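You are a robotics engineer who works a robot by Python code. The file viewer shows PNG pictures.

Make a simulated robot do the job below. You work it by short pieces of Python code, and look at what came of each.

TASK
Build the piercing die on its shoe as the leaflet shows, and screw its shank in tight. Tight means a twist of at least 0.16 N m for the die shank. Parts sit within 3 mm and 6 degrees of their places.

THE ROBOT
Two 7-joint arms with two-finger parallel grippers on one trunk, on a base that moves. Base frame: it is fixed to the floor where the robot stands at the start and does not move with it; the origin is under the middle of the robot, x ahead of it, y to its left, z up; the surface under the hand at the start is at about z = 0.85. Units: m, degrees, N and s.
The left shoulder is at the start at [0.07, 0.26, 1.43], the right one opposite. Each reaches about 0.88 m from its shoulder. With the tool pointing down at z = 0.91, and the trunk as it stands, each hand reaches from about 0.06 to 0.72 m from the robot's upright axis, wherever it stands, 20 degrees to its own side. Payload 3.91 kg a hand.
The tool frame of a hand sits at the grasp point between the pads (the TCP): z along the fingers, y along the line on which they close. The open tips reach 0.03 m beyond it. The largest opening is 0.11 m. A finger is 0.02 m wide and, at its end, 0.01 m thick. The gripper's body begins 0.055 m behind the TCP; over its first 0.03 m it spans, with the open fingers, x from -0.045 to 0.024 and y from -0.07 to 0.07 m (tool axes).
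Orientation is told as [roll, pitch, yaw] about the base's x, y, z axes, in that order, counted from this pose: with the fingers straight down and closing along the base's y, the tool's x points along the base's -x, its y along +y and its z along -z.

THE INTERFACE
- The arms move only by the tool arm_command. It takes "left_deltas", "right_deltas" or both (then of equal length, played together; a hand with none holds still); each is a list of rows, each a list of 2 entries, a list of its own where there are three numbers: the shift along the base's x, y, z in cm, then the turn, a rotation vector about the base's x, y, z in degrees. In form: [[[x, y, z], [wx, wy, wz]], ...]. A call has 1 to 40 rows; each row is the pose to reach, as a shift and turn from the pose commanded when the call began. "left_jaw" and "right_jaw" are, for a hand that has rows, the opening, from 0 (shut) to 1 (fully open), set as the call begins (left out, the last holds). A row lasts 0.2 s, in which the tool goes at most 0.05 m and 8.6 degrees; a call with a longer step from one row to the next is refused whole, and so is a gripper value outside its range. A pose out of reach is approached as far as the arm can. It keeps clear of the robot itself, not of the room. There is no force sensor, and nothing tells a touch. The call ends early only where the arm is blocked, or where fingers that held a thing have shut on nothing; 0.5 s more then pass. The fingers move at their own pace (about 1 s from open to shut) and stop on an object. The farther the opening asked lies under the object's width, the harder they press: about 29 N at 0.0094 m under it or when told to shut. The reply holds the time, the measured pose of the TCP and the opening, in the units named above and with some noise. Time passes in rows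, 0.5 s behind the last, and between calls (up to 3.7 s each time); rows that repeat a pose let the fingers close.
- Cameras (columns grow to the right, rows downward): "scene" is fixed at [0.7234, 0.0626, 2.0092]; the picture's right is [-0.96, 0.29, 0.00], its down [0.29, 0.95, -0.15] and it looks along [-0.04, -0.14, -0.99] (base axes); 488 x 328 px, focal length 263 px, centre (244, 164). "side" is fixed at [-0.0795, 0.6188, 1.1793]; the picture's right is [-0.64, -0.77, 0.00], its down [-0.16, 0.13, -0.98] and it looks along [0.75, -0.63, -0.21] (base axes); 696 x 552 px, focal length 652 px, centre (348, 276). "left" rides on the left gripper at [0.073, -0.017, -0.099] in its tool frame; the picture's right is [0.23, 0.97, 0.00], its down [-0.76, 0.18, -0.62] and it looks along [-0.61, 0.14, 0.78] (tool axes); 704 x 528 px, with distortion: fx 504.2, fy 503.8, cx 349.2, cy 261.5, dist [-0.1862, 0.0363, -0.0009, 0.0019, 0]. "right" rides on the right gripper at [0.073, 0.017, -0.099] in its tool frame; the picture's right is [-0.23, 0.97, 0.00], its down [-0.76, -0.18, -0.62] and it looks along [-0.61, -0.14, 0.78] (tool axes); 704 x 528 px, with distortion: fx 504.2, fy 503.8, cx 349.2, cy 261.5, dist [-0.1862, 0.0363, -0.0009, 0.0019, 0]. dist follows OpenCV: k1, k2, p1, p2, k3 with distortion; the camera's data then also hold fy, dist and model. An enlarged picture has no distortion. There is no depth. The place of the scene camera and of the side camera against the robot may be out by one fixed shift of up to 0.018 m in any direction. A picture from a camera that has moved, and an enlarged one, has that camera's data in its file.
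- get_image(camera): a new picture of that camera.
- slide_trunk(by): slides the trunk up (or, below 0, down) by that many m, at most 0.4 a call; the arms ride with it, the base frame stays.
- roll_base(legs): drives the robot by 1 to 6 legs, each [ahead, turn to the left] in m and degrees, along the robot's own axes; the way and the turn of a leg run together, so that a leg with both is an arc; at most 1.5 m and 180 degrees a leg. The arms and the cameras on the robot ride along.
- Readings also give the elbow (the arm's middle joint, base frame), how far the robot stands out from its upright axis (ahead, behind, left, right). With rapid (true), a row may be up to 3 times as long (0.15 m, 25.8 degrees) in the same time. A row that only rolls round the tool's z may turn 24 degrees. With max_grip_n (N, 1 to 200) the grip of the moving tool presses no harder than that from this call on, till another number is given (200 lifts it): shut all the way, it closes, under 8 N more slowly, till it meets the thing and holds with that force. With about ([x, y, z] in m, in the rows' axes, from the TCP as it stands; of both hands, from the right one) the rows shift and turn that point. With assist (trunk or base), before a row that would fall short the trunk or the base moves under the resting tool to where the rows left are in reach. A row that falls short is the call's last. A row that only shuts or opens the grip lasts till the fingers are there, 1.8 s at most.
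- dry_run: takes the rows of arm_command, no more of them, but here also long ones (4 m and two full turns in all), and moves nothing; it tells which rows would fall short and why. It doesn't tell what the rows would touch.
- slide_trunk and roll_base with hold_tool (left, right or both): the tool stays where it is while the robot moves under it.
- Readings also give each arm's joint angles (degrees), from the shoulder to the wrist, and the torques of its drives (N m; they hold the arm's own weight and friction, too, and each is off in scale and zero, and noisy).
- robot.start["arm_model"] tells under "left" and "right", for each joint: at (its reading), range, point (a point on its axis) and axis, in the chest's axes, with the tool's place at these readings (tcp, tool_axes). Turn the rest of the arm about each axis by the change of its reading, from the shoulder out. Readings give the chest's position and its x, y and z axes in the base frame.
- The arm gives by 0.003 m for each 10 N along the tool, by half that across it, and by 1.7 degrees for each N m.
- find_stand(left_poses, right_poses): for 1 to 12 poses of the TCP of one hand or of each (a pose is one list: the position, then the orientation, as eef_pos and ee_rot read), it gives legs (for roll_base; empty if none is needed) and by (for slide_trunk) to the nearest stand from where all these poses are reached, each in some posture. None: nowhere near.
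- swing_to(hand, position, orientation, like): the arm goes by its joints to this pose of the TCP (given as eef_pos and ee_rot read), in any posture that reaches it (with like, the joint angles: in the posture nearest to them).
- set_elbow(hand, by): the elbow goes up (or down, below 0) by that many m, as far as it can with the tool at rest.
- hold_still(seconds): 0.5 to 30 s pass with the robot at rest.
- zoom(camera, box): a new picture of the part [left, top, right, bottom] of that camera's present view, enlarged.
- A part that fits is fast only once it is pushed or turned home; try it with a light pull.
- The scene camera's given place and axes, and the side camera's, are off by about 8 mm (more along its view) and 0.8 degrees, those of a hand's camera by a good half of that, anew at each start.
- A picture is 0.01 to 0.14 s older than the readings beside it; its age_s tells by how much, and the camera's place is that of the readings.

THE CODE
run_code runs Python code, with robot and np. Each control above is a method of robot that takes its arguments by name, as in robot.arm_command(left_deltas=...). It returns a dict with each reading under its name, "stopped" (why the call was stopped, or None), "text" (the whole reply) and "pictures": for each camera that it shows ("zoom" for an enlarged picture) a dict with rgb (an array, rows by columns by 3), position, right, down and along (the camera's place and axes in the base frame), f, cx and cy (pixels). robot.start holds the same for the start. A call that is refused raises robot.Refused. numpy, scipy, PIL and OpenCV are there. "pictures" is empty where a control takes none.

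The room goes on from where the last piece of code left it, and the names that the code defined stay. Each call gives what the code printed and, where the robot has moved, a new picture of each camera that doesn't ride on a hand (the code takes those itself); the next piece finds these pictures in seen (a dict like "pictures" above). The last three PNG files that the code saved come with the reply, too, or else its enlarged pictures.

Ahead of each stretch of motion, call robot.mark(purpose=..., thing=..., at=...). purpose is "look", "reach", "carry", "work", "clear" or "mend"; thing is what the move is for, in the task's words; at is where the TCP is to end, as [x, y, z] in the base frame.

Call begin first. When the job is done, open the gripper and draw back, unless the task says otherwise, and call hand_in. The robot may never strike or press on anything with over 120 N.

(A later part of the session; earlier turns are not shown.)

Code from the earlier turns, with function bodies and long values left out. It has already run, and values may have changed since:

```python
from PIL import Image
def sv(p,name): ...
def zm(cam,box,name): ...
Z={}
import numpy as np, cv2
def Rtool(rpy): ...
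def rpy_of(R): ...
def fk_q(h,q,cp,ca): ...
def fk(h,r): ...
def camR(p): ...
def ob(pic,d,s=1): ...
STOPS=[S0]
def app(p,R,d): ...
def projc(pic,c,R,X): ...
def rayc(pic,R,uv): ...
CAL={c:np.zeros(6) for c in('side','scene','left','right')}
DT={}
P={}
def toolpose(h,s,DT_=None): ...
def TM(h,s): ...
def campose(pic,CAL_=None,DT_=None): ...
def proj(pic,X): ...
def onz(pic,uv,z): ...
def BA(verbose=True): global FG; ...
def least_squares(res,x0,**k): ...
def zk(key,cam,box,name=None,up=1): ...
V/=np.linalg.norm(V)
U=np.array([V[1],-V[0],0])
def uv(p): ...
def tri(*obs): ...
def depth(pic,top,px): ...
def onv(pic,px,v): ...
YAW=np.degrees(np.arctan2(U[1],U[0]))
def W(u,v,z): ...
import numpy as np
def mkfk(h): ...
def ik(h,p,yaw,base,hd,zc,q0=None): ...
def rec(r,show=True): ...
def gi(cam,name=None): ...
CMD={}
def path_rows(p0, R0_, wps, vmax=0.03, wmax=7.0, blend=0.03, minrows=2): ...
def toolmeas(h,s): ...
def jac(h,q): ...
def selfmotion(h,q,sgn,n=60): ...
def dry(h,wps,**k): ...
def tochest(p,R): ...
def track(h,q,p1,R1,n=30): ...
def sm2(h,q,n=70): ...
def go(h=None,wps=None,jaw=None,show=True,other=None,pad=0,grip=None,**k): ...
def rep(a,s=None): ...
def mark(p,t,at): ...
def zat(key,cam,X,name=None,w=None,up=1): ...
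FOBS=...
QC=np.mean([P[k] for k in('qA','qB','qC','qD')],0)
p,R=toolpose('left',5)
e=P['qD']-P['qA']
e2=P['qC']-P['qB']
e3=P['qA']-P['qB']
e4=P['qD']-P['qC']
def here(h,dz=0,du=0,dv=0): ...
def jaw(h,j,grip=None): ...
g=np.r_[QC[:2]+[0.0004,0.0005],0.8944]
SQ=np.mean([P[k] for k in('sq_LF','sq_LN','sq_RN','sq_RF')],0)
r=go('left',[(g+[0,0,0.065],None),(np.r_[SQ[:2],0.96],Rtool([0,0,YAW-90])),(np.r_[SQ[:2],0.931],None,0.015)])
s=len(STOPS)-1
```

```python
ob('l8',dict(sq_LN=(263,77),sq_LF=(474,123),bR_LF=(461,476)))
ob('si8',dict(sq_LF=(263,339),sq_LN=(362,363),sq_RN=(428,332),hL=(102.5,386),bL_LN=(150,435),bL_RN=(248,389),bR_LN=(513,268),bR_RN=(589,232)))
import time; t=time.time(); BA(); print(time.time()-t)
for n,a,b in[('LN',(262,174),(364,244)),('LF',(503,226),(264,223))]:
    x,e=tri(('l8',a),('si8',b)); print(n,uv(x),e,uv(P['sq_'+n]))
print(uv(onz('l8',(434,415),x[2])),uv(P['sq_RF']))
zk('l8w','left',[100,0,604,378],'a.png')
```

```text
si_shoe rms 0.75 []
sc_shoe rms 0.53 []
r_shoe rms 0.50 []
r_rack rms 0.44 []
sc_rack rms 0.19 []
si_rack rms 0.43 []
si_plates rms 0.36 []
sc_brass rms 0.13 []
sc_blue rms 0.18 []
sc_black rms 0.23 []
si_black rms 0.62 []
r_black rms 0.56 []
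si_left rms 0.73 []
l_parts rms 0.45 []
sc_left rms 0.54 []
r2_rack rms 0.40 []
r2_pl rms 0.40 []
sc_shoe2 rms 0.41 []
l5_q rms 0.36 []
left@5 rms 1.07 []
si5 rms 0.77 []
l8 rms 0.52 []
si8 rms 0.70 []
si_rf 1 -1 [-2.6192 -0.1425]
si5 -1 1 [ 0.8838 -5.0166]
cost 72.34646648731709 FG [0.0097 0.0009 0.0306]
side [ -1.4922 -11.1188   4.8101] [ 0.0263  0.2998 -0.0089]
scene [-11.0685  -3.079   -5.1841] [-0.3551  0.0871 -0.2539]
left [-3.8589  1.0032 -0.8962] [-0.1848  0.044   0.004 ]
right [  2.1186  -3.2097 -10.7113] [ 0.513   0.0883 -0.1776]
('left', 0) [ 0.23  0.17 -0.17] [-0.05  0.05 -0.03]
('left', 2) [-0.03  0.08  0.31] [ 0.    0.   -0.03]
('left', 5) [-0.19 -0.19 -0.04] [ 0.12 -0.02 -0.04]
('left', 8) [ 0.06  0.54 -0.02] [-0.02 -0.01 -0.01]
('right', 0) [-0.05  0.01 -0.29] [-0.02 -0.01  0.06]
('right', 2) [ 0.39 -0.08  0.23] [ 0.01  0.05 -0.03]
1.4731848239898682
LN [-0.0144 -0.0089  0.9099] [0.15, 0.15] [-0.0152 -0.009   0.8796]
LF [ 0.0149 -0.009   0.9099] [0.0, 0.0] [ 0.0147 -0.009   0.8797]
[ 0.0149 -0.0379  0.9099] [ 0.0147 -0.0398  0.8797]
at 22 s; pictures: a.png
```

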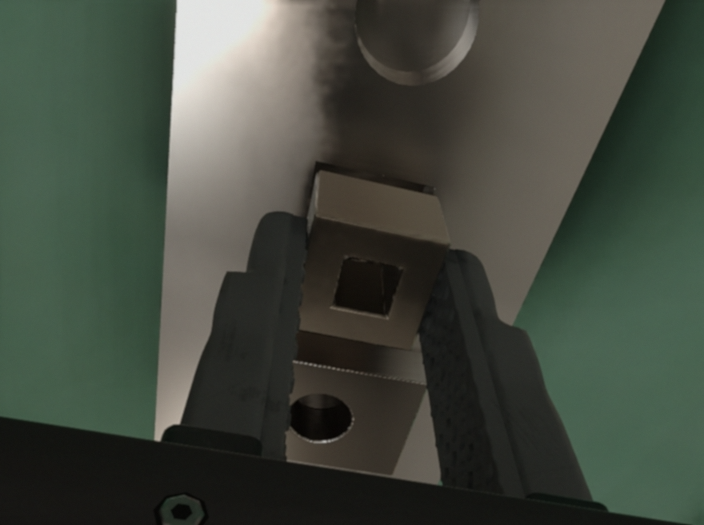

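```python
def force(h,s0,s1=None):
    s1=len(STOPS)-1 if s1 is None else s1
    d=np.array(STOPS[s1][h+'_joint torques'])-np.array(STOPS[s0][h+'_joint torques']); J=jac(h,np.array(STOPS[s1][h+'_joint angles']))
    w=1/np.array([.4,.4,.4,.35,.08,.08,.06])
    A=np.r_[J.T*w[:,None],np.diag([0,0,0,1/.5,1/.5,1/.5])]
    F=np.linalg.lstsq(A,np.r_[d*w,np.zeros(6)],rcond=None)[0]; C=np.array(STOPS[s1]['chest axes']).T; B=np.array([U,V,[0,0,1]])@C
    print('force by hand (u,v,z) N',(B@F[:3]).round(1),'Nm',(B@F[3:]).round(2)); return np.r_[B@F[:3],B@F[3:]]
go('left',[(here('left',-0.003,-0.0005,-0.0007),None,0.003),(here('left',-0.018,-0.0005,-0.0007),None,0.004)])
force('left',8); s=len(STOPS)-1
zat(f'l{s}','left',SQ+[0,0,0.01],'b.png',300); zat(f'si{s}','side',SQ+[0,0,0.015],'c.png')
```

```text
stop 9 t 23.5 rows 7 stopped: None ["left joints allow a turn about the tool's z of"]
left cmd uv [-0.0006 -0.0253  0.913 ] [  0.    0.  -77.8] meas-cmd mm [ 0.3  0.  -0.8] rot [  0.23   0.02 -78.01] gap 0.0295
   q [74.6, -11.5, -112.6, 75.0, -67.5, -10.0, 85.4] tq [18.59, -3.76, 7.74, 0.9, 0.35, -0.38, -0.17]
force by hand (u,v,z) N [ 0.4 -3.3 -3.3] Nm [ 0.71  0.26 -0.09]
at 24 s; pictures: scene, side, b.png, c.png
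```

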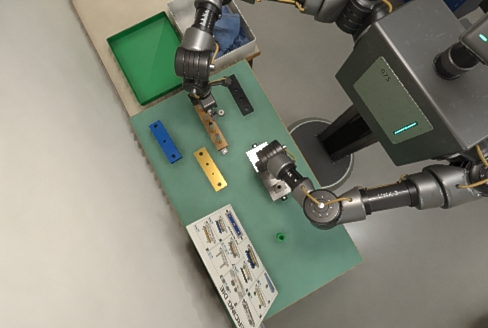

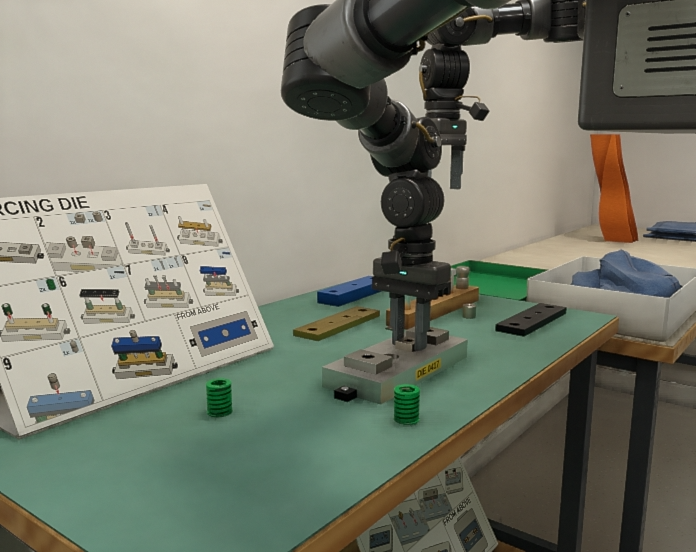

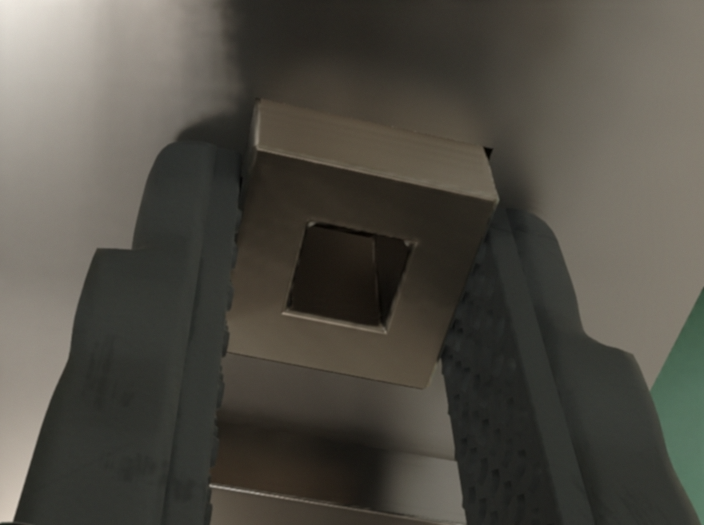

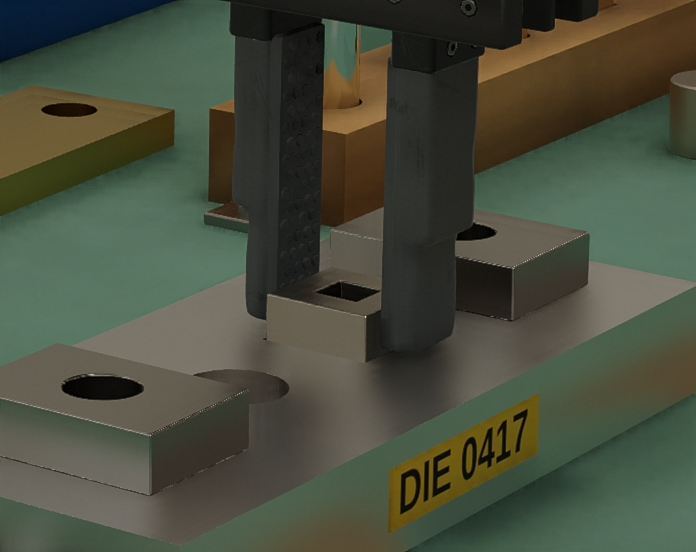

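```python
print(uv(tri(('l9',(256,148)),('si9',(366,315)))[0]))
mark('work','square die button',here('left',-0.001))
go('left',[(here('left',-0.006),None,0.003)])
force('left',9); s=len(STOPS)-1
zat(f'l{s}','left',SQ+[0,0,0.01],'b.png',300); zat(f'si{s}','side',SQ+[0,0,0.015],'c.png')
```

```text
[-0.0148 -0.0103  0.8914]
stop 10 t 24.4 rows 4 stopped: None ["left joints allow a turn about the tool's z of"]
left cmd uv [-0.0006 -0.0253  0.907 ] [  0.    0.  -77.8] meas-cmd mm [ 0.8 -0.3  5.7] rot [  0.07  -0.1  -78.04] gap 0.0295
   q [74.5, -11.5, -112.5, 74.6, -67.4, -9.8, 84.9] tq [14.21, -3.23, 5.4, 0.28, 0.91, -0.65, -0.15]
force by hand (u,v,z) N [  1.   -2.  -13.5] Nm [-0.01 -0.11  0.02]
at 24 s; pictures: scene, side, b.png, c.png
```

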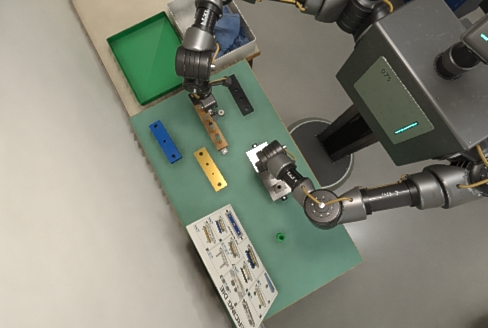

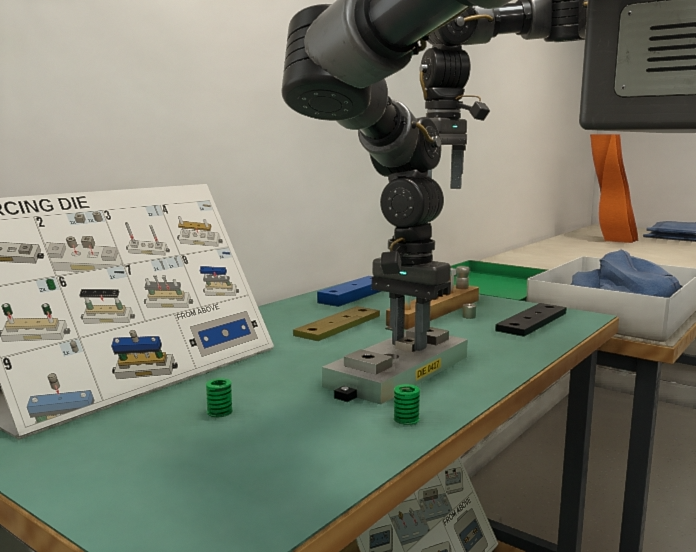

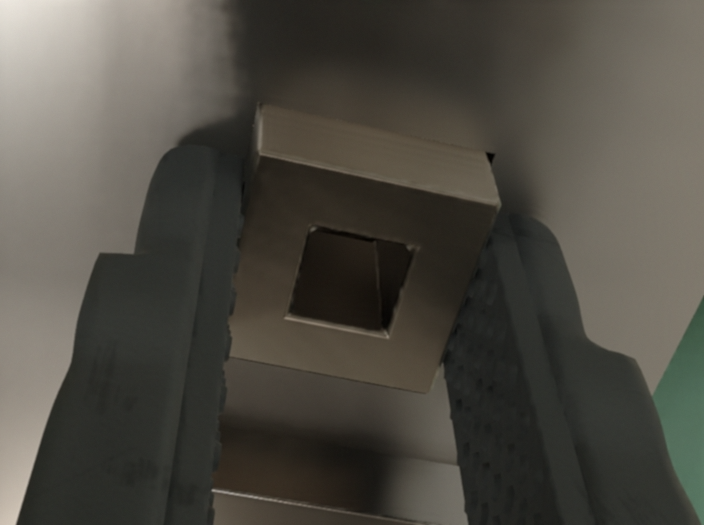

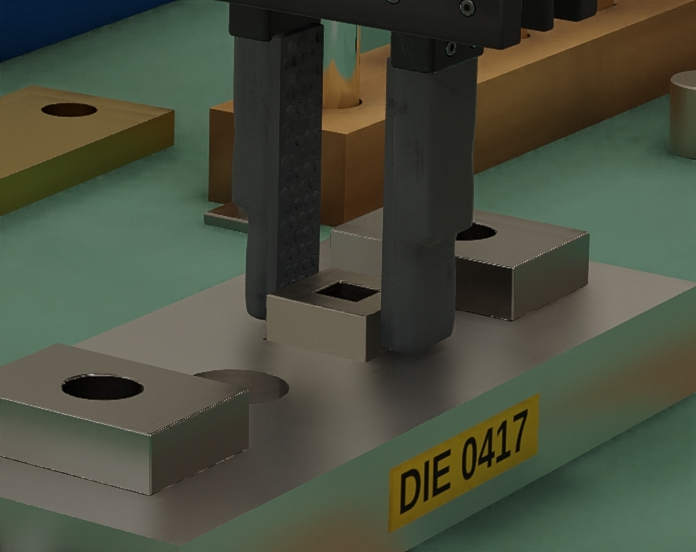

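```python
def shift(k0,k1,box):
    a=cv2.cvtColor(Z[k0]['rgb'],cv2.COLOR_RGB2GRAY).astype(np.float32); b=cv2.cvtColor(Z[k1]['rgb'],cv2.COLOR_RGB2GRAY).astype(np.float32)
    x0,y0,x1,y1=box; m=cv2.matchTemplate(b,a[y0:y1,x0:x1],cv2.TM_CCOEFF_NORMED); _,v,_,(x,y)=cv2.minMaxLoc(m)
    def sp(a,b,c): return 0.5*(a-c)/(a-2*b+c)
    dx=sp(*m[y,x-1:x+2]) if 0<x<m.shape[1]-1 else 0; dy=sp(*m[y-1:y+2,x]) if 0<y<m.shape[0]-1 else 0
    return np.array([x+dx-x0,y+dy-y0,v]).round(2)
go('left',[(here('left',0.008),None,0.004)])
force('left',8); s=len(STOPS)-1
zat(f'si{s}','side',SQ+[0,0,0.015],'c.png')
print(shift('si9','si10',(270,272,378,325)),shift('si10',f'si{s}',(270,272,378,325)))
```

```text
stop 11 t 25.4 rows 4 stopped: None ["left joints allow a turn about the tool's z of"]
left cmd uv [-0.0006 -0.0253  0.915 ] [  0.    0.  -77.8] meas-cmd mm [ 0.5  1.4 -1.7] rot [  0.47   0.21 -77.9 ] gap 0.0295
   q [74.6, -11.5, -112.4, 75.3, -67.9, -10.3, 85.8] tq [19.08, -3.59, 8.81, 1.87, 0.49, -0.11, -0.12]
force by hand (u,v,z) N [-1.6 -1.5  0.6] Nm [ 0.08  0.14 -0.04]
[-0.53  0.19  0.98] [ 1.03 -3.24  0.98]
at 25 s; pictures: scene, side, c.png
```

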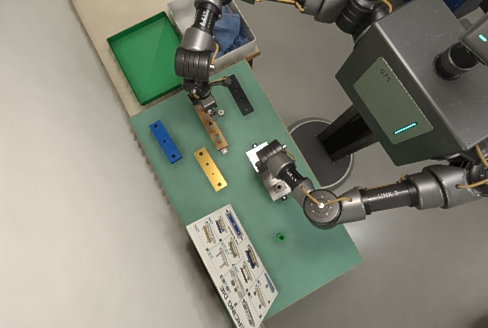

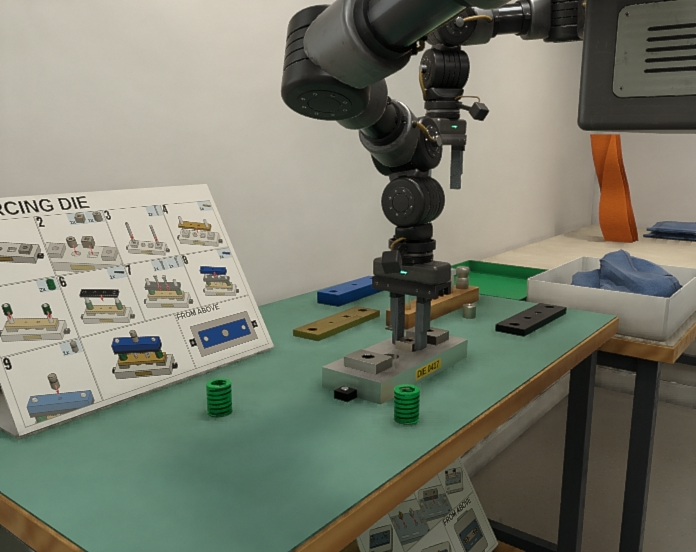

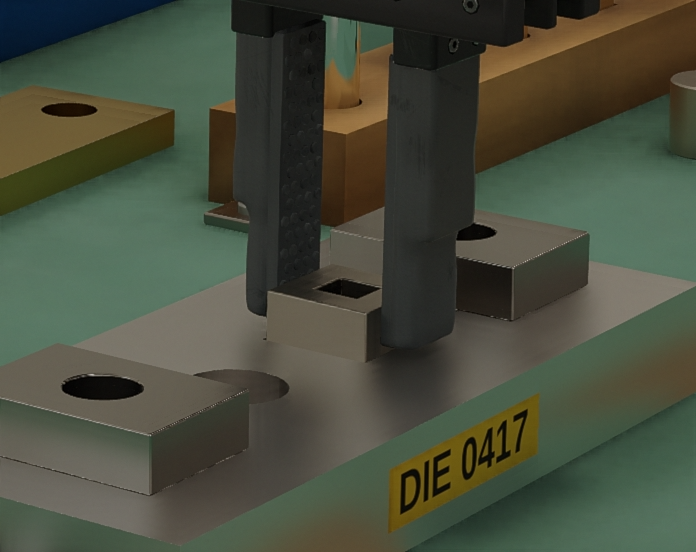

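```python
go('left',[(here('left',-0.013),None,0.004)])
force('left',8); s=len(STOPS)-1
zat(f'si{s}','side',SQ+[0,0,0.015],'b.png'); print(shift('si10',f'si{s}',(270,272,378,325)),shift('si10',f'si{s}',(395,20,480,250)))
go('left',[(here('left',0.014),None,0.005)])
force('left',8); s=len(STOPS)-1
zat(f'si{s}','side',SQ+[0,0,0.015],'c.png'); print(shift('si10',f'si{s}',(270,272,378,325)),shift('si10',f'si{s}',(395,20,480,250)))
```

```text
stop 12 t 26.6 rows 5 stopped: None ["left joints allow a turn about the tool's z of"]
left cmd uv [-0.0006 -0.0253  0.902 ] [  0.    0.  -77.8] meas-cmd mm [ 1.   0.6 10.6] rot [  0.4   -0.11 -77.97] gap 0.0295
   q [74.3, -11.5, -112.4, 74.2, -67.4, -10.0, 84.7] tq [9.43, -3.09, 2.51, 0.25, 1.35, -0.59, -0.12]
force by hand (u,v,z) N [  1.   -6.9 -30. ] Nm [ 0.68  0.05 -0.04]
[-0.05  0.02  1.  ] [0.63 0.21 0.98]
stop 13 t 27.8 rows 5 stopped: None ["left joints allow a turn about the tool's z of"]
left cmd uv [-0.0006 -0.0253  0.916 ] [  0.    0.  -77.8] meas-cmd mm [ 0.7  0.3 -1.6] rot [  0.48   0.02 -77.98] gap 0.0295
   q [74.6, -11.3, -111.9, 75.5, -68.2, -10.5, 85.7] tq [18.87, -4.46, 8.64, 1.7, 0.42, -0.24, -0.1]
force by hand (u,v,z) N [-1.8 -3.1 -0.1] Nm [ 0.59 -0.01 -0.02]
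[  0.77 -11.17   0.98] [ 1.4  -0.12  0.87]
at 28 s; pictures: scene, side, b.png, c.png
```

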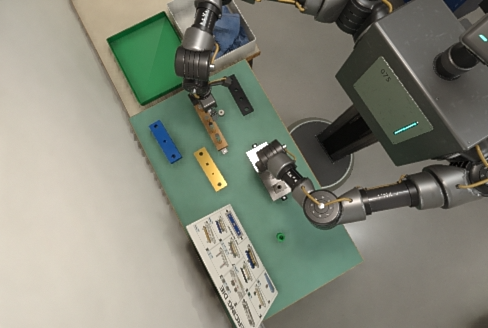

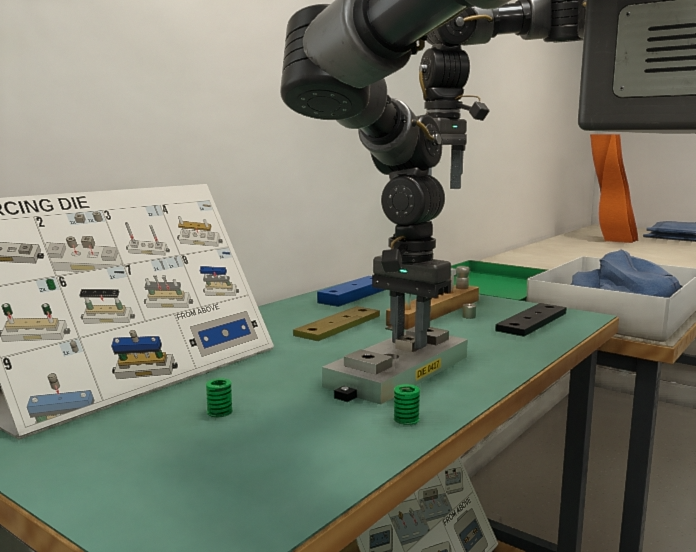

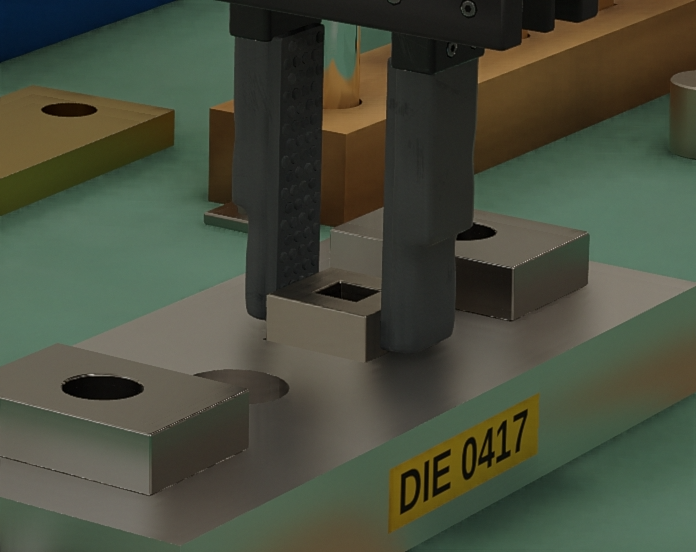

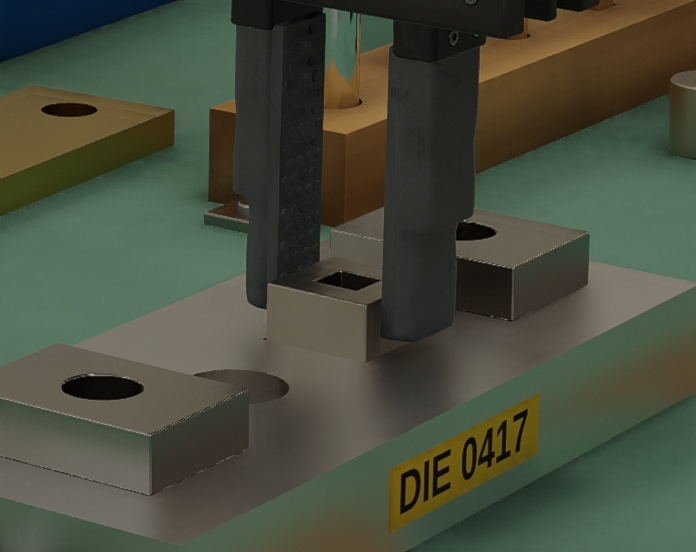

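```python
print('floor',depth('r_shoe',P['sq_LF'],(672,159)))
go('left',[(here('left',-0.006,0,0.0003),None,0.004)])
mark('clear','square die button',np.r_[P['sp2'][:2],0.95])
jaw('left',0.46)
mark('reach','round die button',np.r_[P['rb'][:2],0.894])
go('right',[(np.r_[P['rb'][:2],1.06],Rtool([0,0,YAW+35])),(np.r_[P['rb'][:2],0.93],Rtool([0,0,YAW+45]))],jaw=0.4,
   other=([(here('left',0.06),None),(np.r_[P['sp2'][:2],0.965],None)],None))
s=len(STOPS)-1
zat(f'si{s}','side',SQ+[0,0,0.015],'c.png'); print(shift('si10',f'si{s}',(270,295,378,360)))
gi('right','a.png'); zat(f'r{s}','right',P['rb'],'b.png',240); print(proj(f'r{s}',P['rb']))
```

```text
floor (np.float64(0.8676550509165913), np.float64(1.1478437964553003))
stop 14 t 28.8 rows 4 stopped: None ["left joints allow a turn about the tool's z of"]
left cmd uv [-0.0006 -0.025   0.91  ] [  0.    0.  -77.8] meas-cmd mm [ 0.8 -0.4  2.2] rot [  0.34  -0.11 -77.91] gap 0.0295
   q [74.3, -11.3, -112.1, 75.0, -67.7, -10.5, 85.2] tq [15.93, -3.67, 6.46, 1.18, 0.16, -0.08, -0.16]
stop 15 t 29.6 None
left cmd uv [-0.0006 -0.025   0.91  ] [  0.    0.  -77.8] meas-cmd mm [ 0.  -0.7  0.4] rot [  0.08   0.09 -77.97] gap 0.0505
   q [74.1, -11.5, -112.2, 74.4, -67.8, -10.1, 84.9] tq [17.69, -2.57, 6.7, 0.89, 0.31, -0.58, -0.11]
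stop 16 t 32.8 rows 14 stopped: None ["left joints allow a turn about the tool's z of", "right joints allow a turn about the tool's z of"]
right cmd uv [ 0.0595 -0.3373  0.93  ] [ 0.   0.  57.2] meas-cmd mm [-0.4 -1.2 -1.1] rot [-0.2  -0.09 57.08] gap 0.0441
   q [81.6, 46.3, -117.2, 94.6, -57.1, -8.5, 94.4] tq [18.29, 2.45, 4.99, 2.5, -0.06, -0.03, -0.27]
left cmd uv [0.0963 0.266  0.965 ] [  0.    0.  -77.8] meas-cmd mm [-1.6 -0.1 -0.7] rot [ -0.01   0.06 -78.03] gap 0.0505
   q [84.9, 26.4, -113.7, 87.6, -63.9, -3.5, 59.1] tq [21.91, 0.27, 7.76, 0.06, 0.1, -0.5, -0.1]
[ 0.41 -0.39  0.67]
[352.1594 270.36  ]
at 33 s; pictures: scene, side, c.png, a.png, b.png
```

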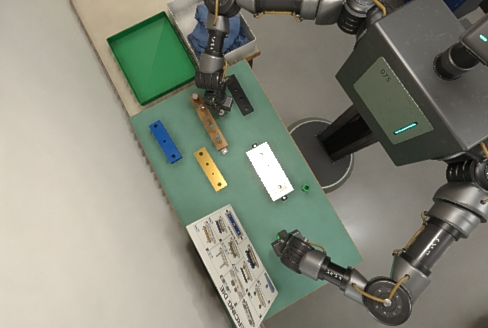

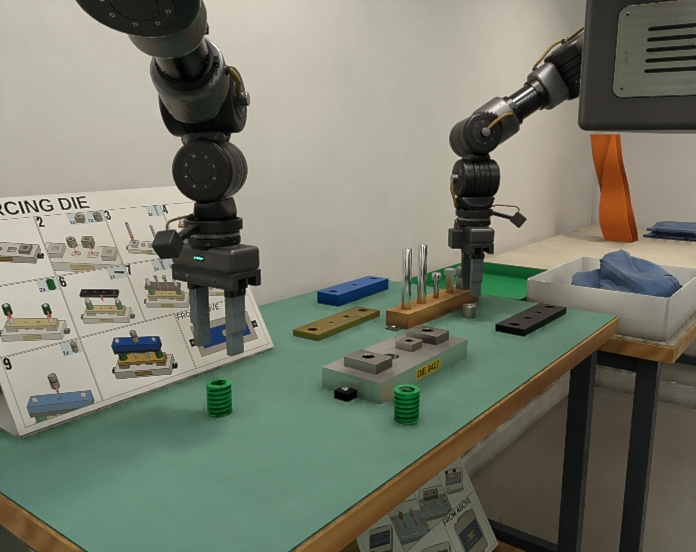

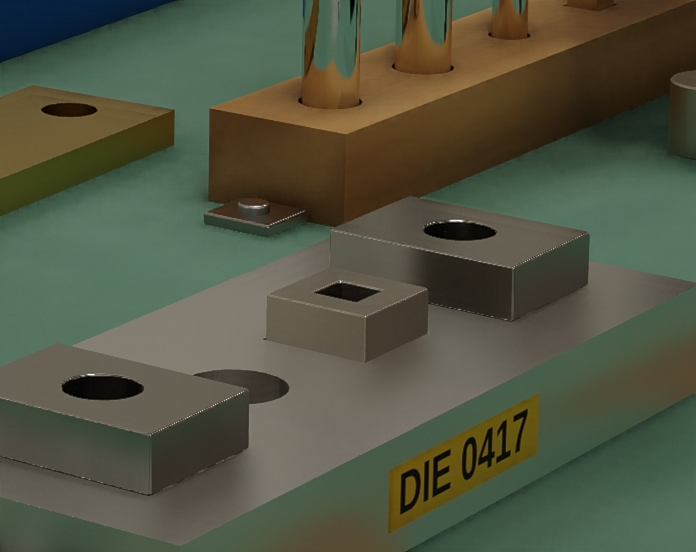

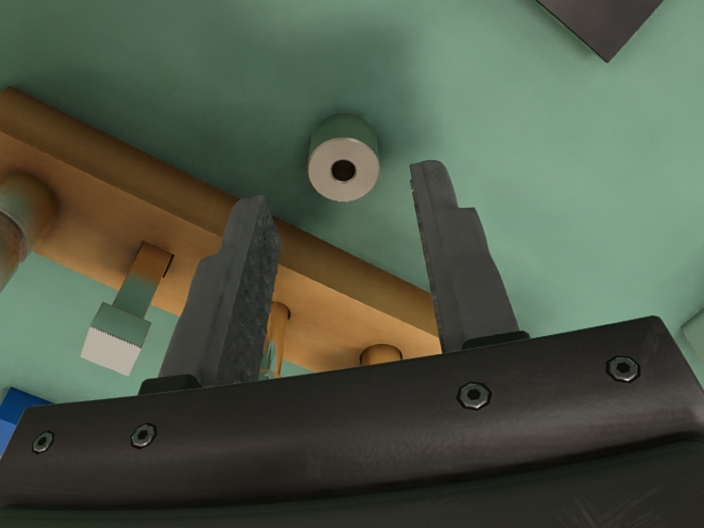

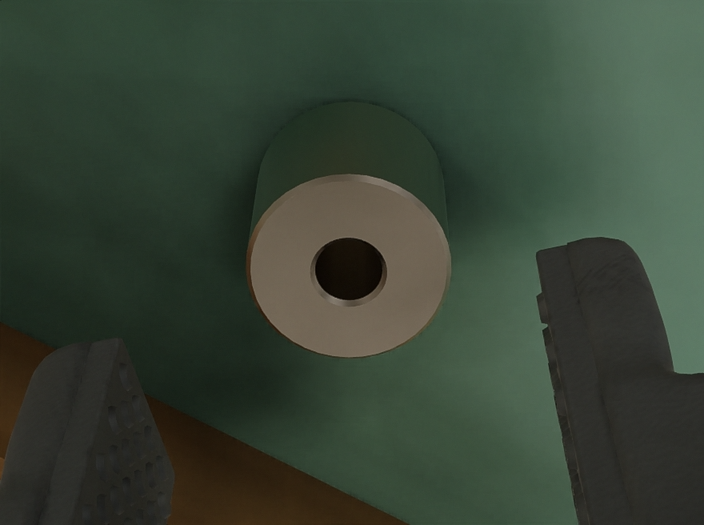

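```python
ob('r16',dict(rb=(348.5,272))); ob('right@16',dict(qp=(110,351),bkLF=(608,62)))
ob('si16',dict(hR=(460,230),bR_LF=(330,230),bR_RF=(411,197)))
FOBS+=[('r16','right',16,1,-1,(122,338)),('r16','right',16,1,1,(536,251)),('r16','right',16,-1,-1,(175,470))]
BA(False); print(CAL['right'][:3]*1000,np.degrees(CAL['right'][3:]),DT[('right',16)])
def circ(pic,pts,z):
    X=np.array([onz(pic,p,z)[:2] for p in pts]); A=np.c_[2*X,np.ones(len(X))]; s=np.linalg.lstsq(A,(X**2).sum(1),rcond=None)[0]
    return np.r_[s[:2],z],2*np.sqrt(s[2]+s[0]**2+s[1]**2)
c,d=circ('l8w',[(356,30),(415,86),(479,22),(374,68),(460,68)],0.8796); print(uv(c),d,uv(P['hL']),uv(P['hR']))
RD=(P['hL']+P['hR'])/2+0.025*V; RD[2]=0.8796
p,R=toolpose('right',16); off=p-CMD['right'][0]; print('off',off)
g=np.r_[P['rb'][:2],0.8942]-off
go('right',[(g,None)],vmax=0.02)
r=jaw('right',0)
assert 0.02<r['right_finger_gap']<0.03
mark('carry','round die button',np.r_[RD[:2],0.913])
t=np.r_[RD[:2]-off[:2],0.931]
r=go('right',[(g+[0,0,0.07]-0.01*U,None),(t+[0,0,0.03],Rtool([0,0,YAW+90])),(t,None,0.015)])
s=len(STOPS)-1
gi('right','a.png'); zat(f'r{s}','right',RD+[0,0,0.02],'b.png',330); zat(f'si{s}','side',RD+[0,0,0.015],'c.png')
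```

```text
[  2.1891  -3.2203 -10.8089] [ 0.4866  0.0708 -0.1991] [ 0.0001  0.0002 -0.0001  0.0003  0.0001  0.0001]
[0.0005 0.0255 0.8796] 0.02644860719993648 [-0.0003  0.0802  0.8941] [-0.0002 -0.0794  0.8941]
off [-0.0005 -0.0008 -0.0013]
stop 17 t 34.0 rows 4 stopped: None ["right joints allow a turn about the tool's z of"]
right cmd uv [ 0.0604 -0.3368  0.8955] [ 0.   0.  57.2] meas-cmd mm [ 1.  -0.6  0.4] rot [-0.21 -0.06 57.14] gap 0.0441
   q [77.4, 44.3, -117.3, 89.8, -53.8, -9.1, 91.8] tq [17.49, 2.66, 4.81, 2.21, 0.08, -0.19, -0.36]
stop 18 t 34.7 None
right cmd uv [ 0.0604 -0.3368  0.8955] [ 0.   0.  57.2] meas-cmd mm [ 1.  -0.6  0.2] rot [-0.18 -0.07 57.14] gap 0.0252
   q [77.3, 44.3, -117.2, 89.7, -53.8, -9.0, 91.7] tq [17.64, 1.94, 5.08, 1.74, 0.0, -0.02, -0.24]
stop 19 t 38.9 rows 19 stopped: None ["right joints allow a turn about the tool's z of"]
right cmd uv [0.0004 0.0261 0.931 ] [  0.    0.  102.2] meas-cmd mm [-0.3  0.3 -0.2] rot [ -0.1   -0.19 102.21] gap 0.0252
   q [79.2, -2.0, -114.7, 89.0, -65.3, -10.5, 93.0] tq [19.41, -0.81, 5.73, 2.24, 0.06, -0.13, -0.31]
at 39 s; pictures: scene, side, a.png, b.png, c.png
```

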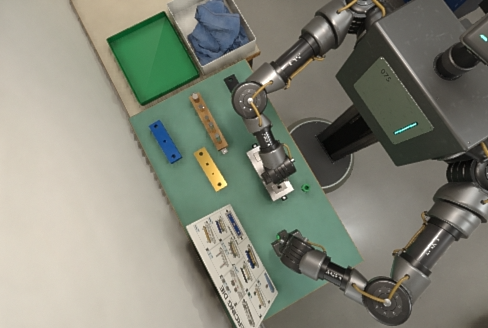

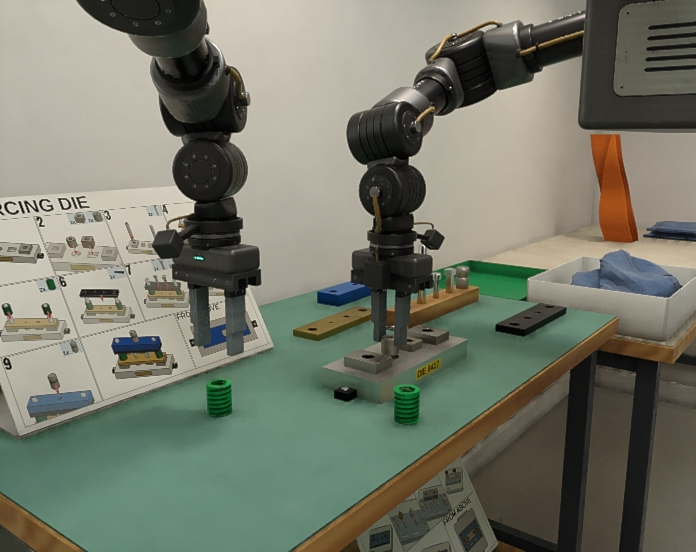

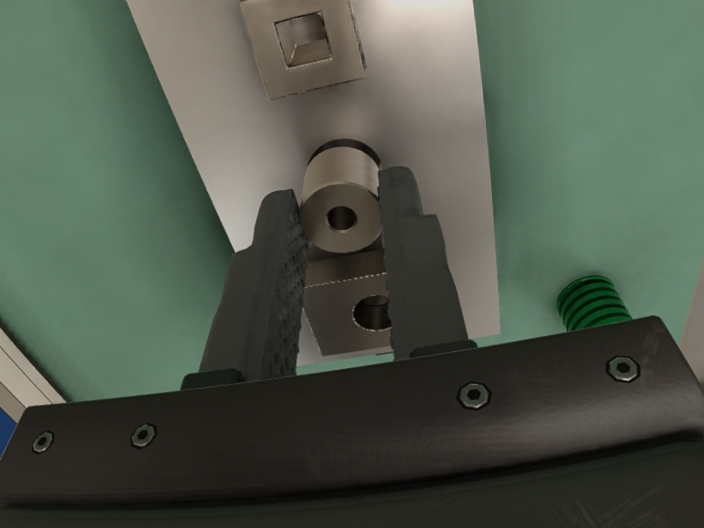

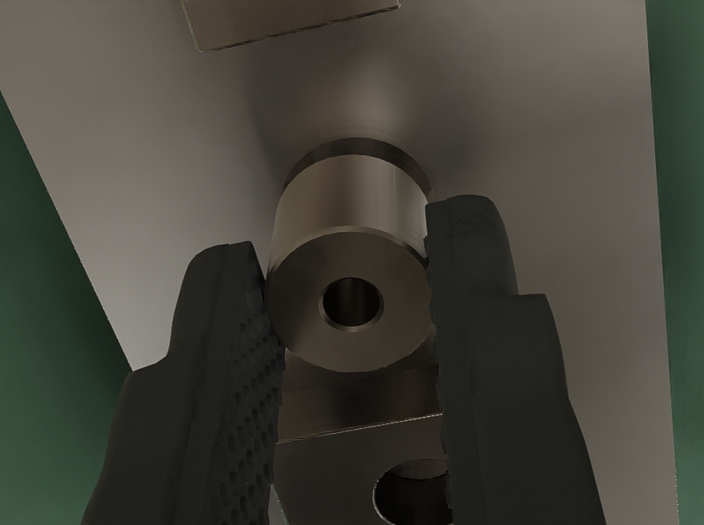

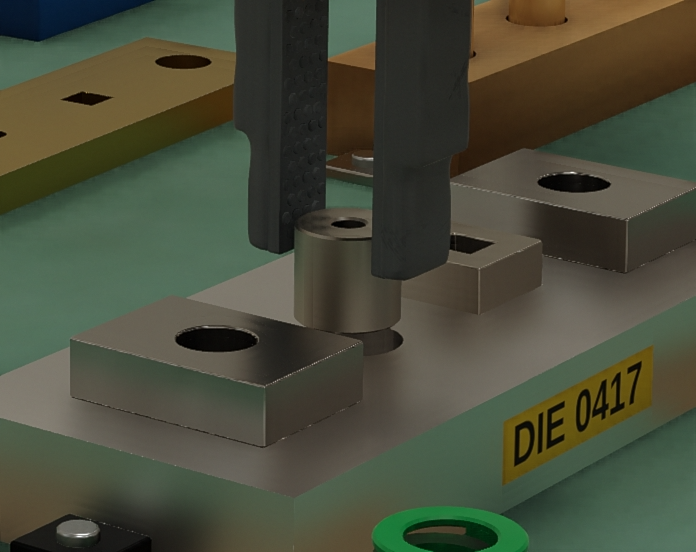

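```python
ob('right@19',dict(bL_LF=(322.5,355.5),shLN=(499.5,334),hL=(375,312.5)))
ob('si19',dict(hL=(216.5,338.5),hR=(574,181.5),bL_LF=(69,338),bL_LN=(266,386),bL_RN=(363,341),bL_RF=(172,296)))
BA(False); print(DT[('right',19)])
x,e=tri(('r19',(351,304)),('si19',(349,223))); print('button',uv(x),e)
c,d=circ('r19',[(283,190),(305,156),(357,137.5),(405,154),(433,191)],0.8796); print('pocket',uv(c),d,uv(RD))
def overlay(key,name,circles=(),lines=(),up=1):
    im=np.ascontiguousarray(Z[key]['rgb']).copy()
    if up>1: im=cv2.resize(im,None,fx=up,fy=up,interpolation=cv2.INTER_CUBIC)
    cols=[(255,0,0),(0,255,255),(255,255,0),(255,0,255),(0,255,0)]
    for i,(c,d) in enumerate(circles):
        a=np.linspace(0,2*np.pi,48,endpoint=False); X=np.array(c)+d/2*np.c_[np.cos(a),np.sin(a),0*a]
        for p in proj(key,X)*up: cv2.circle(im,(int(p[0]*16),int(p[1]*16)),8,cols[i%5],-1,cv2.LINE_AA,4)
    for i,L in enumerate(lines):
        L=np.array(L)
        for a,b in zip(L[:-1],L[1:]):
            for p in proj(key,np.linspace(a,b,14))*up: cv2.circle(im,(int(p[0]*16),int(p[1]*16)),8,cols[i%5],-1,cv2.LINE_AA,4)
    Image.fromarray(im).save(name)
cs=[(RD,0.0262),(x-[0,0,0.0236],0.0252)]
overlay('r19','b.png',cs); overlay('si19','c.png',cs)
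```

```text
[ 0.0001 -0.0001 -0.0001  0.0001 -0.      0.0001]
button [0.0001 0.0257 0.9087] [0.04, 0.04]
pocket [-0.0005  0.026   0.8796] 0.026270138121642767 [-0.0002  0.0254  0.8796]
at 39 s; pictures: b.png, c.png
```

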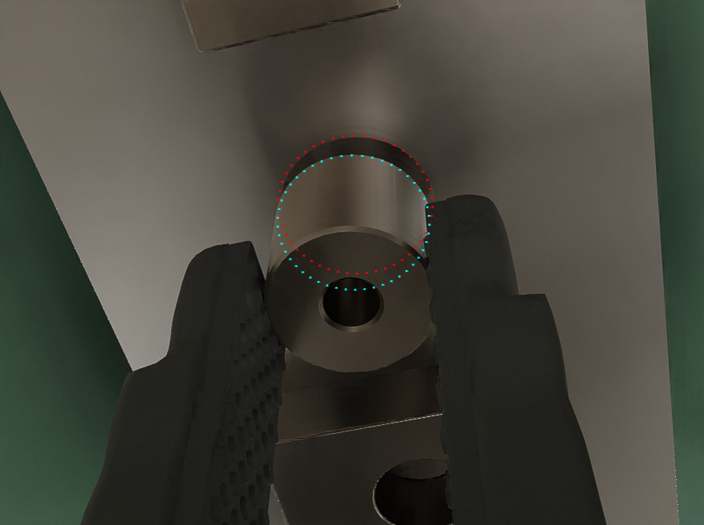

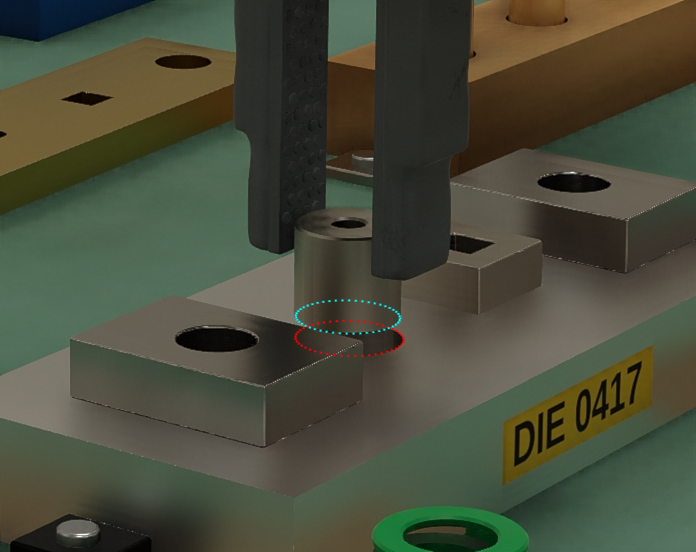

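```python
def lag(h): return (toolmeas(h,len(STOPS)-1)[0]-CMD[h][0])[2]
go('right',[(here('right',-0.003,-0.0004),None,0.003),(here('right',-0.0173,-0.0004),None,0.004)])
force('right',19)
if lag('right')<0.003:
    mark('work','round die button',here('right'))
    go('right',[(here('right',-0.007),None,0.004)]); force('right',19)
s=len(STOPS)-1
zat(f'r{s}','right',RD+[0,0,0.01],'b.png',330); zat(f'si{s}','side',RD+[0,0,0.015],'c.png')
```

```text
stop 20 t 40.6 rows 7 stopped: None ["right joints allow a turn about the tool's z of"]
right cmd uv [-0.      0.0261  0.9137] [  0.    0.  102.2] meas-cmd mm [-0.1  1.1 -0. ] rot [ -0.08  -0.12 102.06] gap 0.0252
   q [77.3, -2.5, -115.7, 86.4, -64.0, -11.2, 91.2] tq [19.73, -0.49, 5.03, 2.29, 0.08, -0.36, -0.3]
force by hand (u,v,z) N [ 0.1 -0.8 -0.5] Nm [ 0.21 -0.21 -0.  ]
stop 21 t 41.5 rows 4 stopped: None ["right joints allow a turn about the tool's z of"]
right cmd uv [-0.      0.0261  0.9067] [  0.    0.  102.2] meas-cmd mm [-0.   0.7  7.1] rot [ -0.24  -0.11 102.04] gap 0.0252
   q [77.2, -2.6, -115.7, 86.0, -64.0, -11.3, 91.0] tq [13.54, -1.03, 2.5, 1.03, 0.82, -0.33, -0.37]
force by hand (u,v,z) N [  2.1   3.7 -18.6] Nm [-0.19  0.17  0.06]
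at 42 s; pictures: scene, side, b.png, c.png
```

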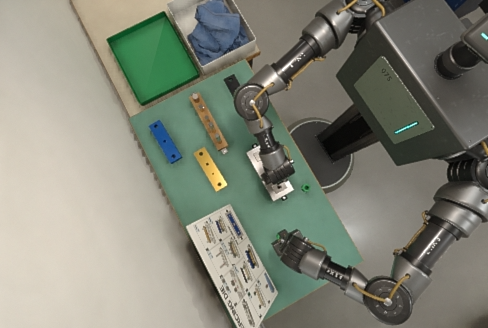

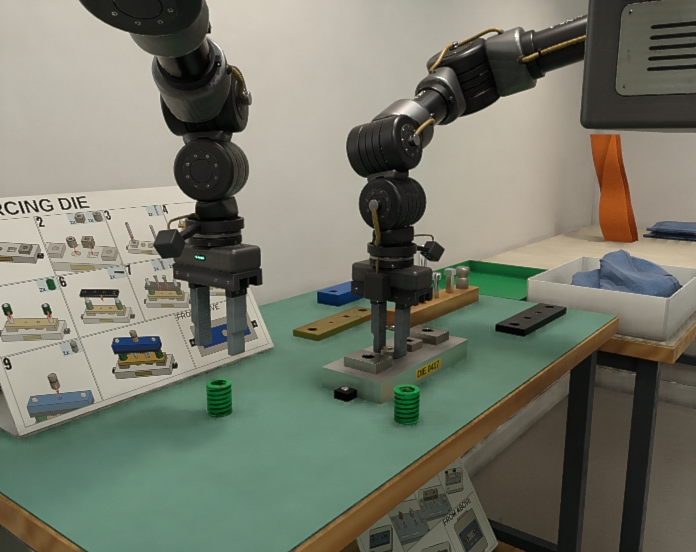

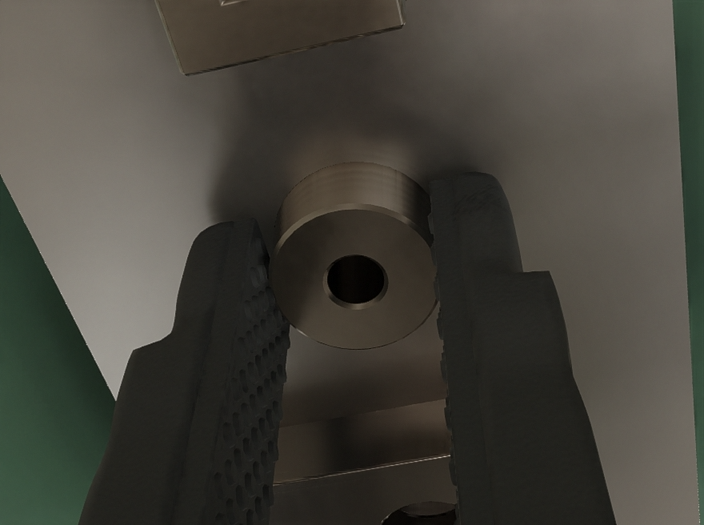

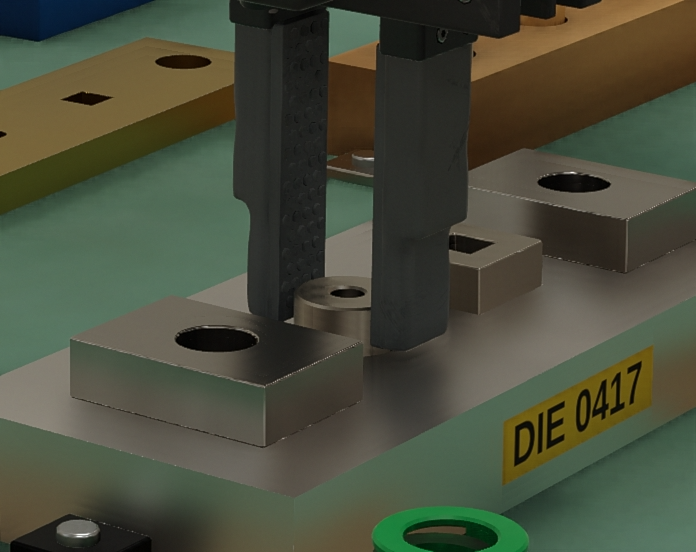

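```python
print(uv(tri(('r21',(356,282)),('si21',(349,292)))[0]))
go('right',[(here('right',0.0083),None,0.004)]); force('right',19)
s=len(STOPS)-1
zat(f'si{s}','side',RD+[0,0,0.015],'c.png'); print(shift('si21',f'si{s}',(300,275,372,315)))
```

```text
[-0.0004  0.0264  0.8916]
stop 22 t 42.7 rows 4 stopped: None ["right joints allow a turn about the tool's z of"]
right cmd uv [-0.      0.0261  0.915 ] [  0.    0.  102.2] meas-cmd mm [ 0.3 -0.5 -0.9] rot [  0.13  -0.26 102.12] gap 0.0252
   q [77.3, -2.2, -115.4, 86.5, -64.2, -11.0, 91.0] tq [21.71, -0.97, 5.01, 1.91, -0.15, -0.7, -0.31]
force by hand (u,v,z) N [1.2 0.  2.3] Nm [-0.23 -0.36  0.01]
[ 1.16 -6.25  0.97]
at 43 s; pictures: scene, side, c.png
```

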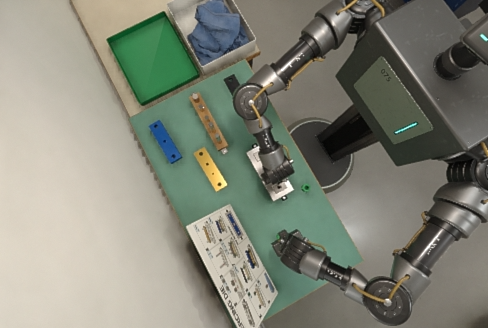

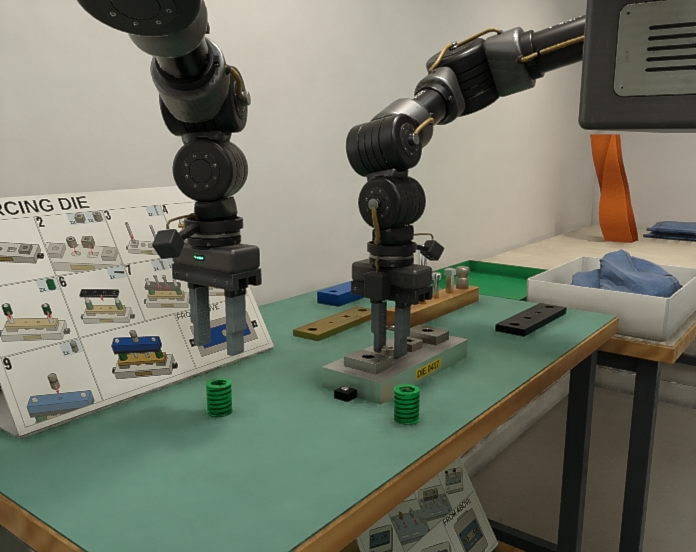

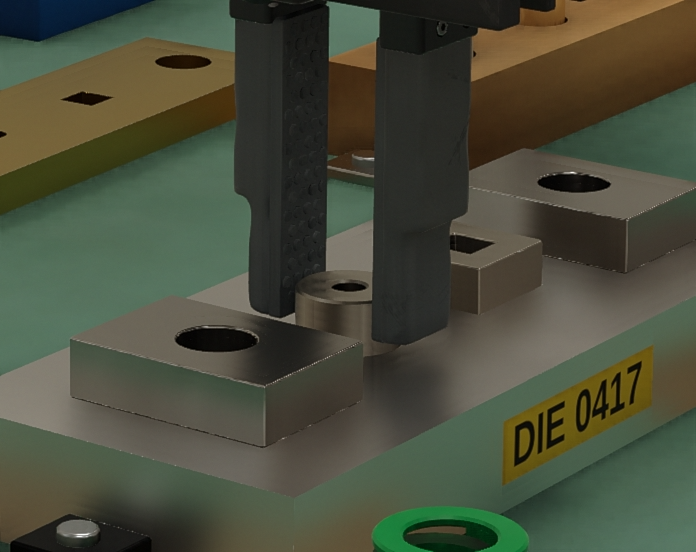

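```python
go('right',[(here('right',-0.004),None,0.004)],show=False)
mark('clear','round die button',here('right',0.06))
jaw('right',0.4)
g=np.r_[P['p1'][:2],0.98]
mark('reach','guide pillar',g)
go('right',[(here('right',0.06),None),(g+[0,0,0.06]+0.03*V,None),(g+[0,0,0.05],None,0.025)])
s=len(STOPS)-1
gi('right','a.png'); zat(f'r{s}','right',[P['p1'],P['p1']-[0,0,0.12]],'b.png',330); zat(f'si{s}','side',P['p1']-[0,0,0.045],'c.png')
print(proj(f'r{s}',P['p1']))
```

```text
stop 24 t 44.3 None
right cmd uv [-0.      0.0261  0.911 ] [  0.    0.  102.2] meas-cmd mm [ 1.2 -0.1 -0.1] rot [  0.21   0.26 102.14] gap 0.0437
   q [76.9, -2.7, -115.7, 85.5, -64.2, -10.9, 90.6] tq [19.21, -1.47, 5.27, 2.3, -0.03, -0.14, -0.4]
stop 25 t 47.5 rows 14 stopped: None ["right joints allow a turn about the tool's z of"]
right cmd uv [ 0.1299 -0.2193  1.03  ] [  0.    0.  102.2] meas-cmd mm [-1.2 -3.3 -0.1] rot [  0.06   0.03 102.2 ] gap 0.0437
   q [94.6, 29.1, -117.4, 89.9, -65.0, 4.2, 62.7] tq [21.49, 0.35, 5.54, 0.68, 0.02, -0.15, -0.35]
[351.7692 397.2671]
at 48 s; pictures: scene, side, a.png, b.png, c.png
```

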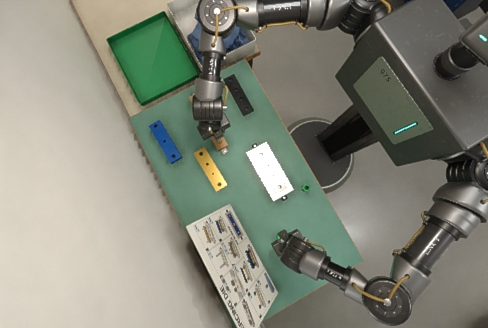

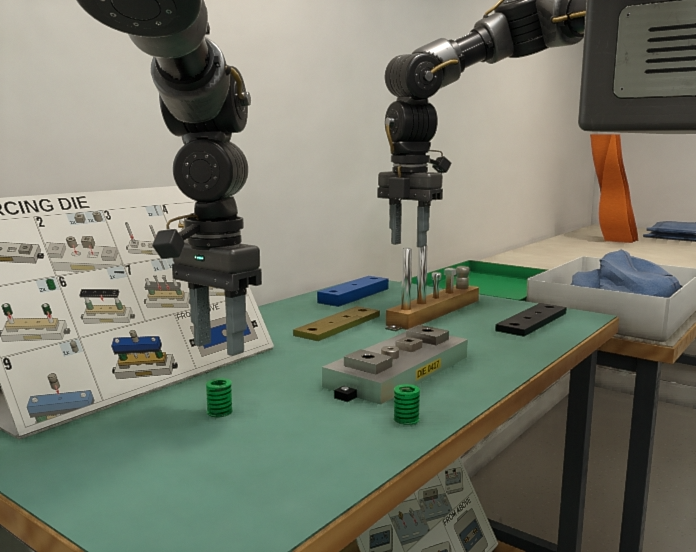

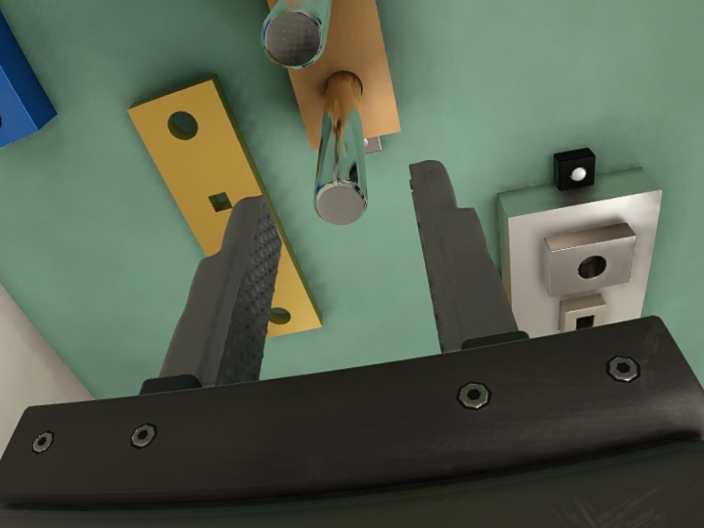

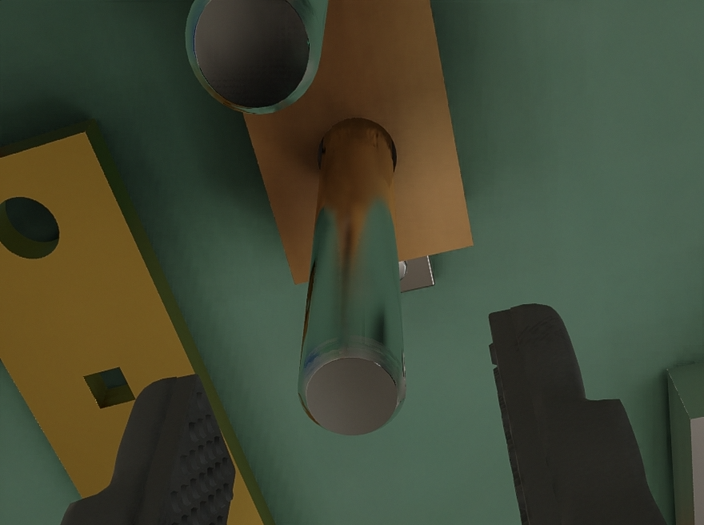

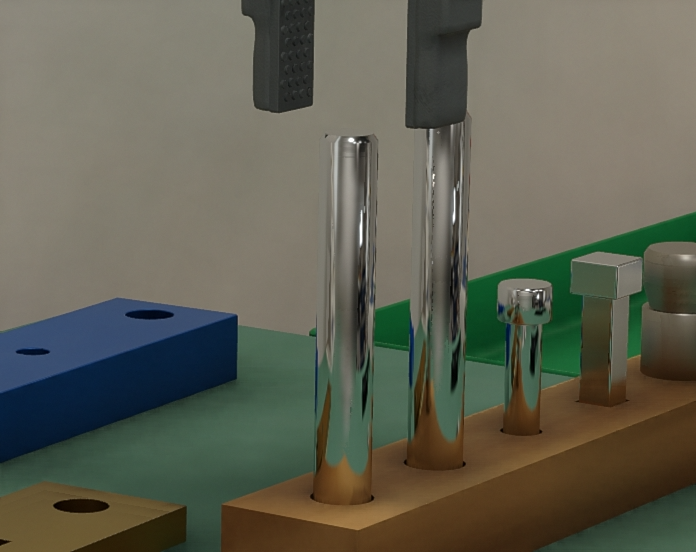

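```python
ob('r25',dict(p1=(351,396),p2=(252,50),rkLN=(474,245),rkLF=(295,284),brRN=(86,132),brQ=(109,387.5)))
ob('right@25',dict(hR=(592,266.5),shRN=(661,191),shRF=(508,218),brR=(182,125),brRF=(128,110),brLN=(322,326)))
BA(False); print(DT[('right',25)],P['p1'],P['p2'])
old=Z['right@25']; oldpos=old['position'].copy()
r=robot.get_image(camera='right'); Z['tmp']=dict(r['pictures']['right'],cam='none'); print(oldpos,Z['tmp']['position'])
print(shift('right@25','tmp',(300,60,400,230)))
```

```text
[-0.0002  0.     -0.0001 -0.0004 -0.001  -0.0002] [ 0.759  -0.2262  0.994 ] [ 0.7708 -0.2797  0.9939]
[ 0.7571 -0.3041  1.1271] [ 0.7571 -0.3041  1.1271]
[-0.  0.  1.]
at 48 s; pictures: none, as the robot has not moved
```

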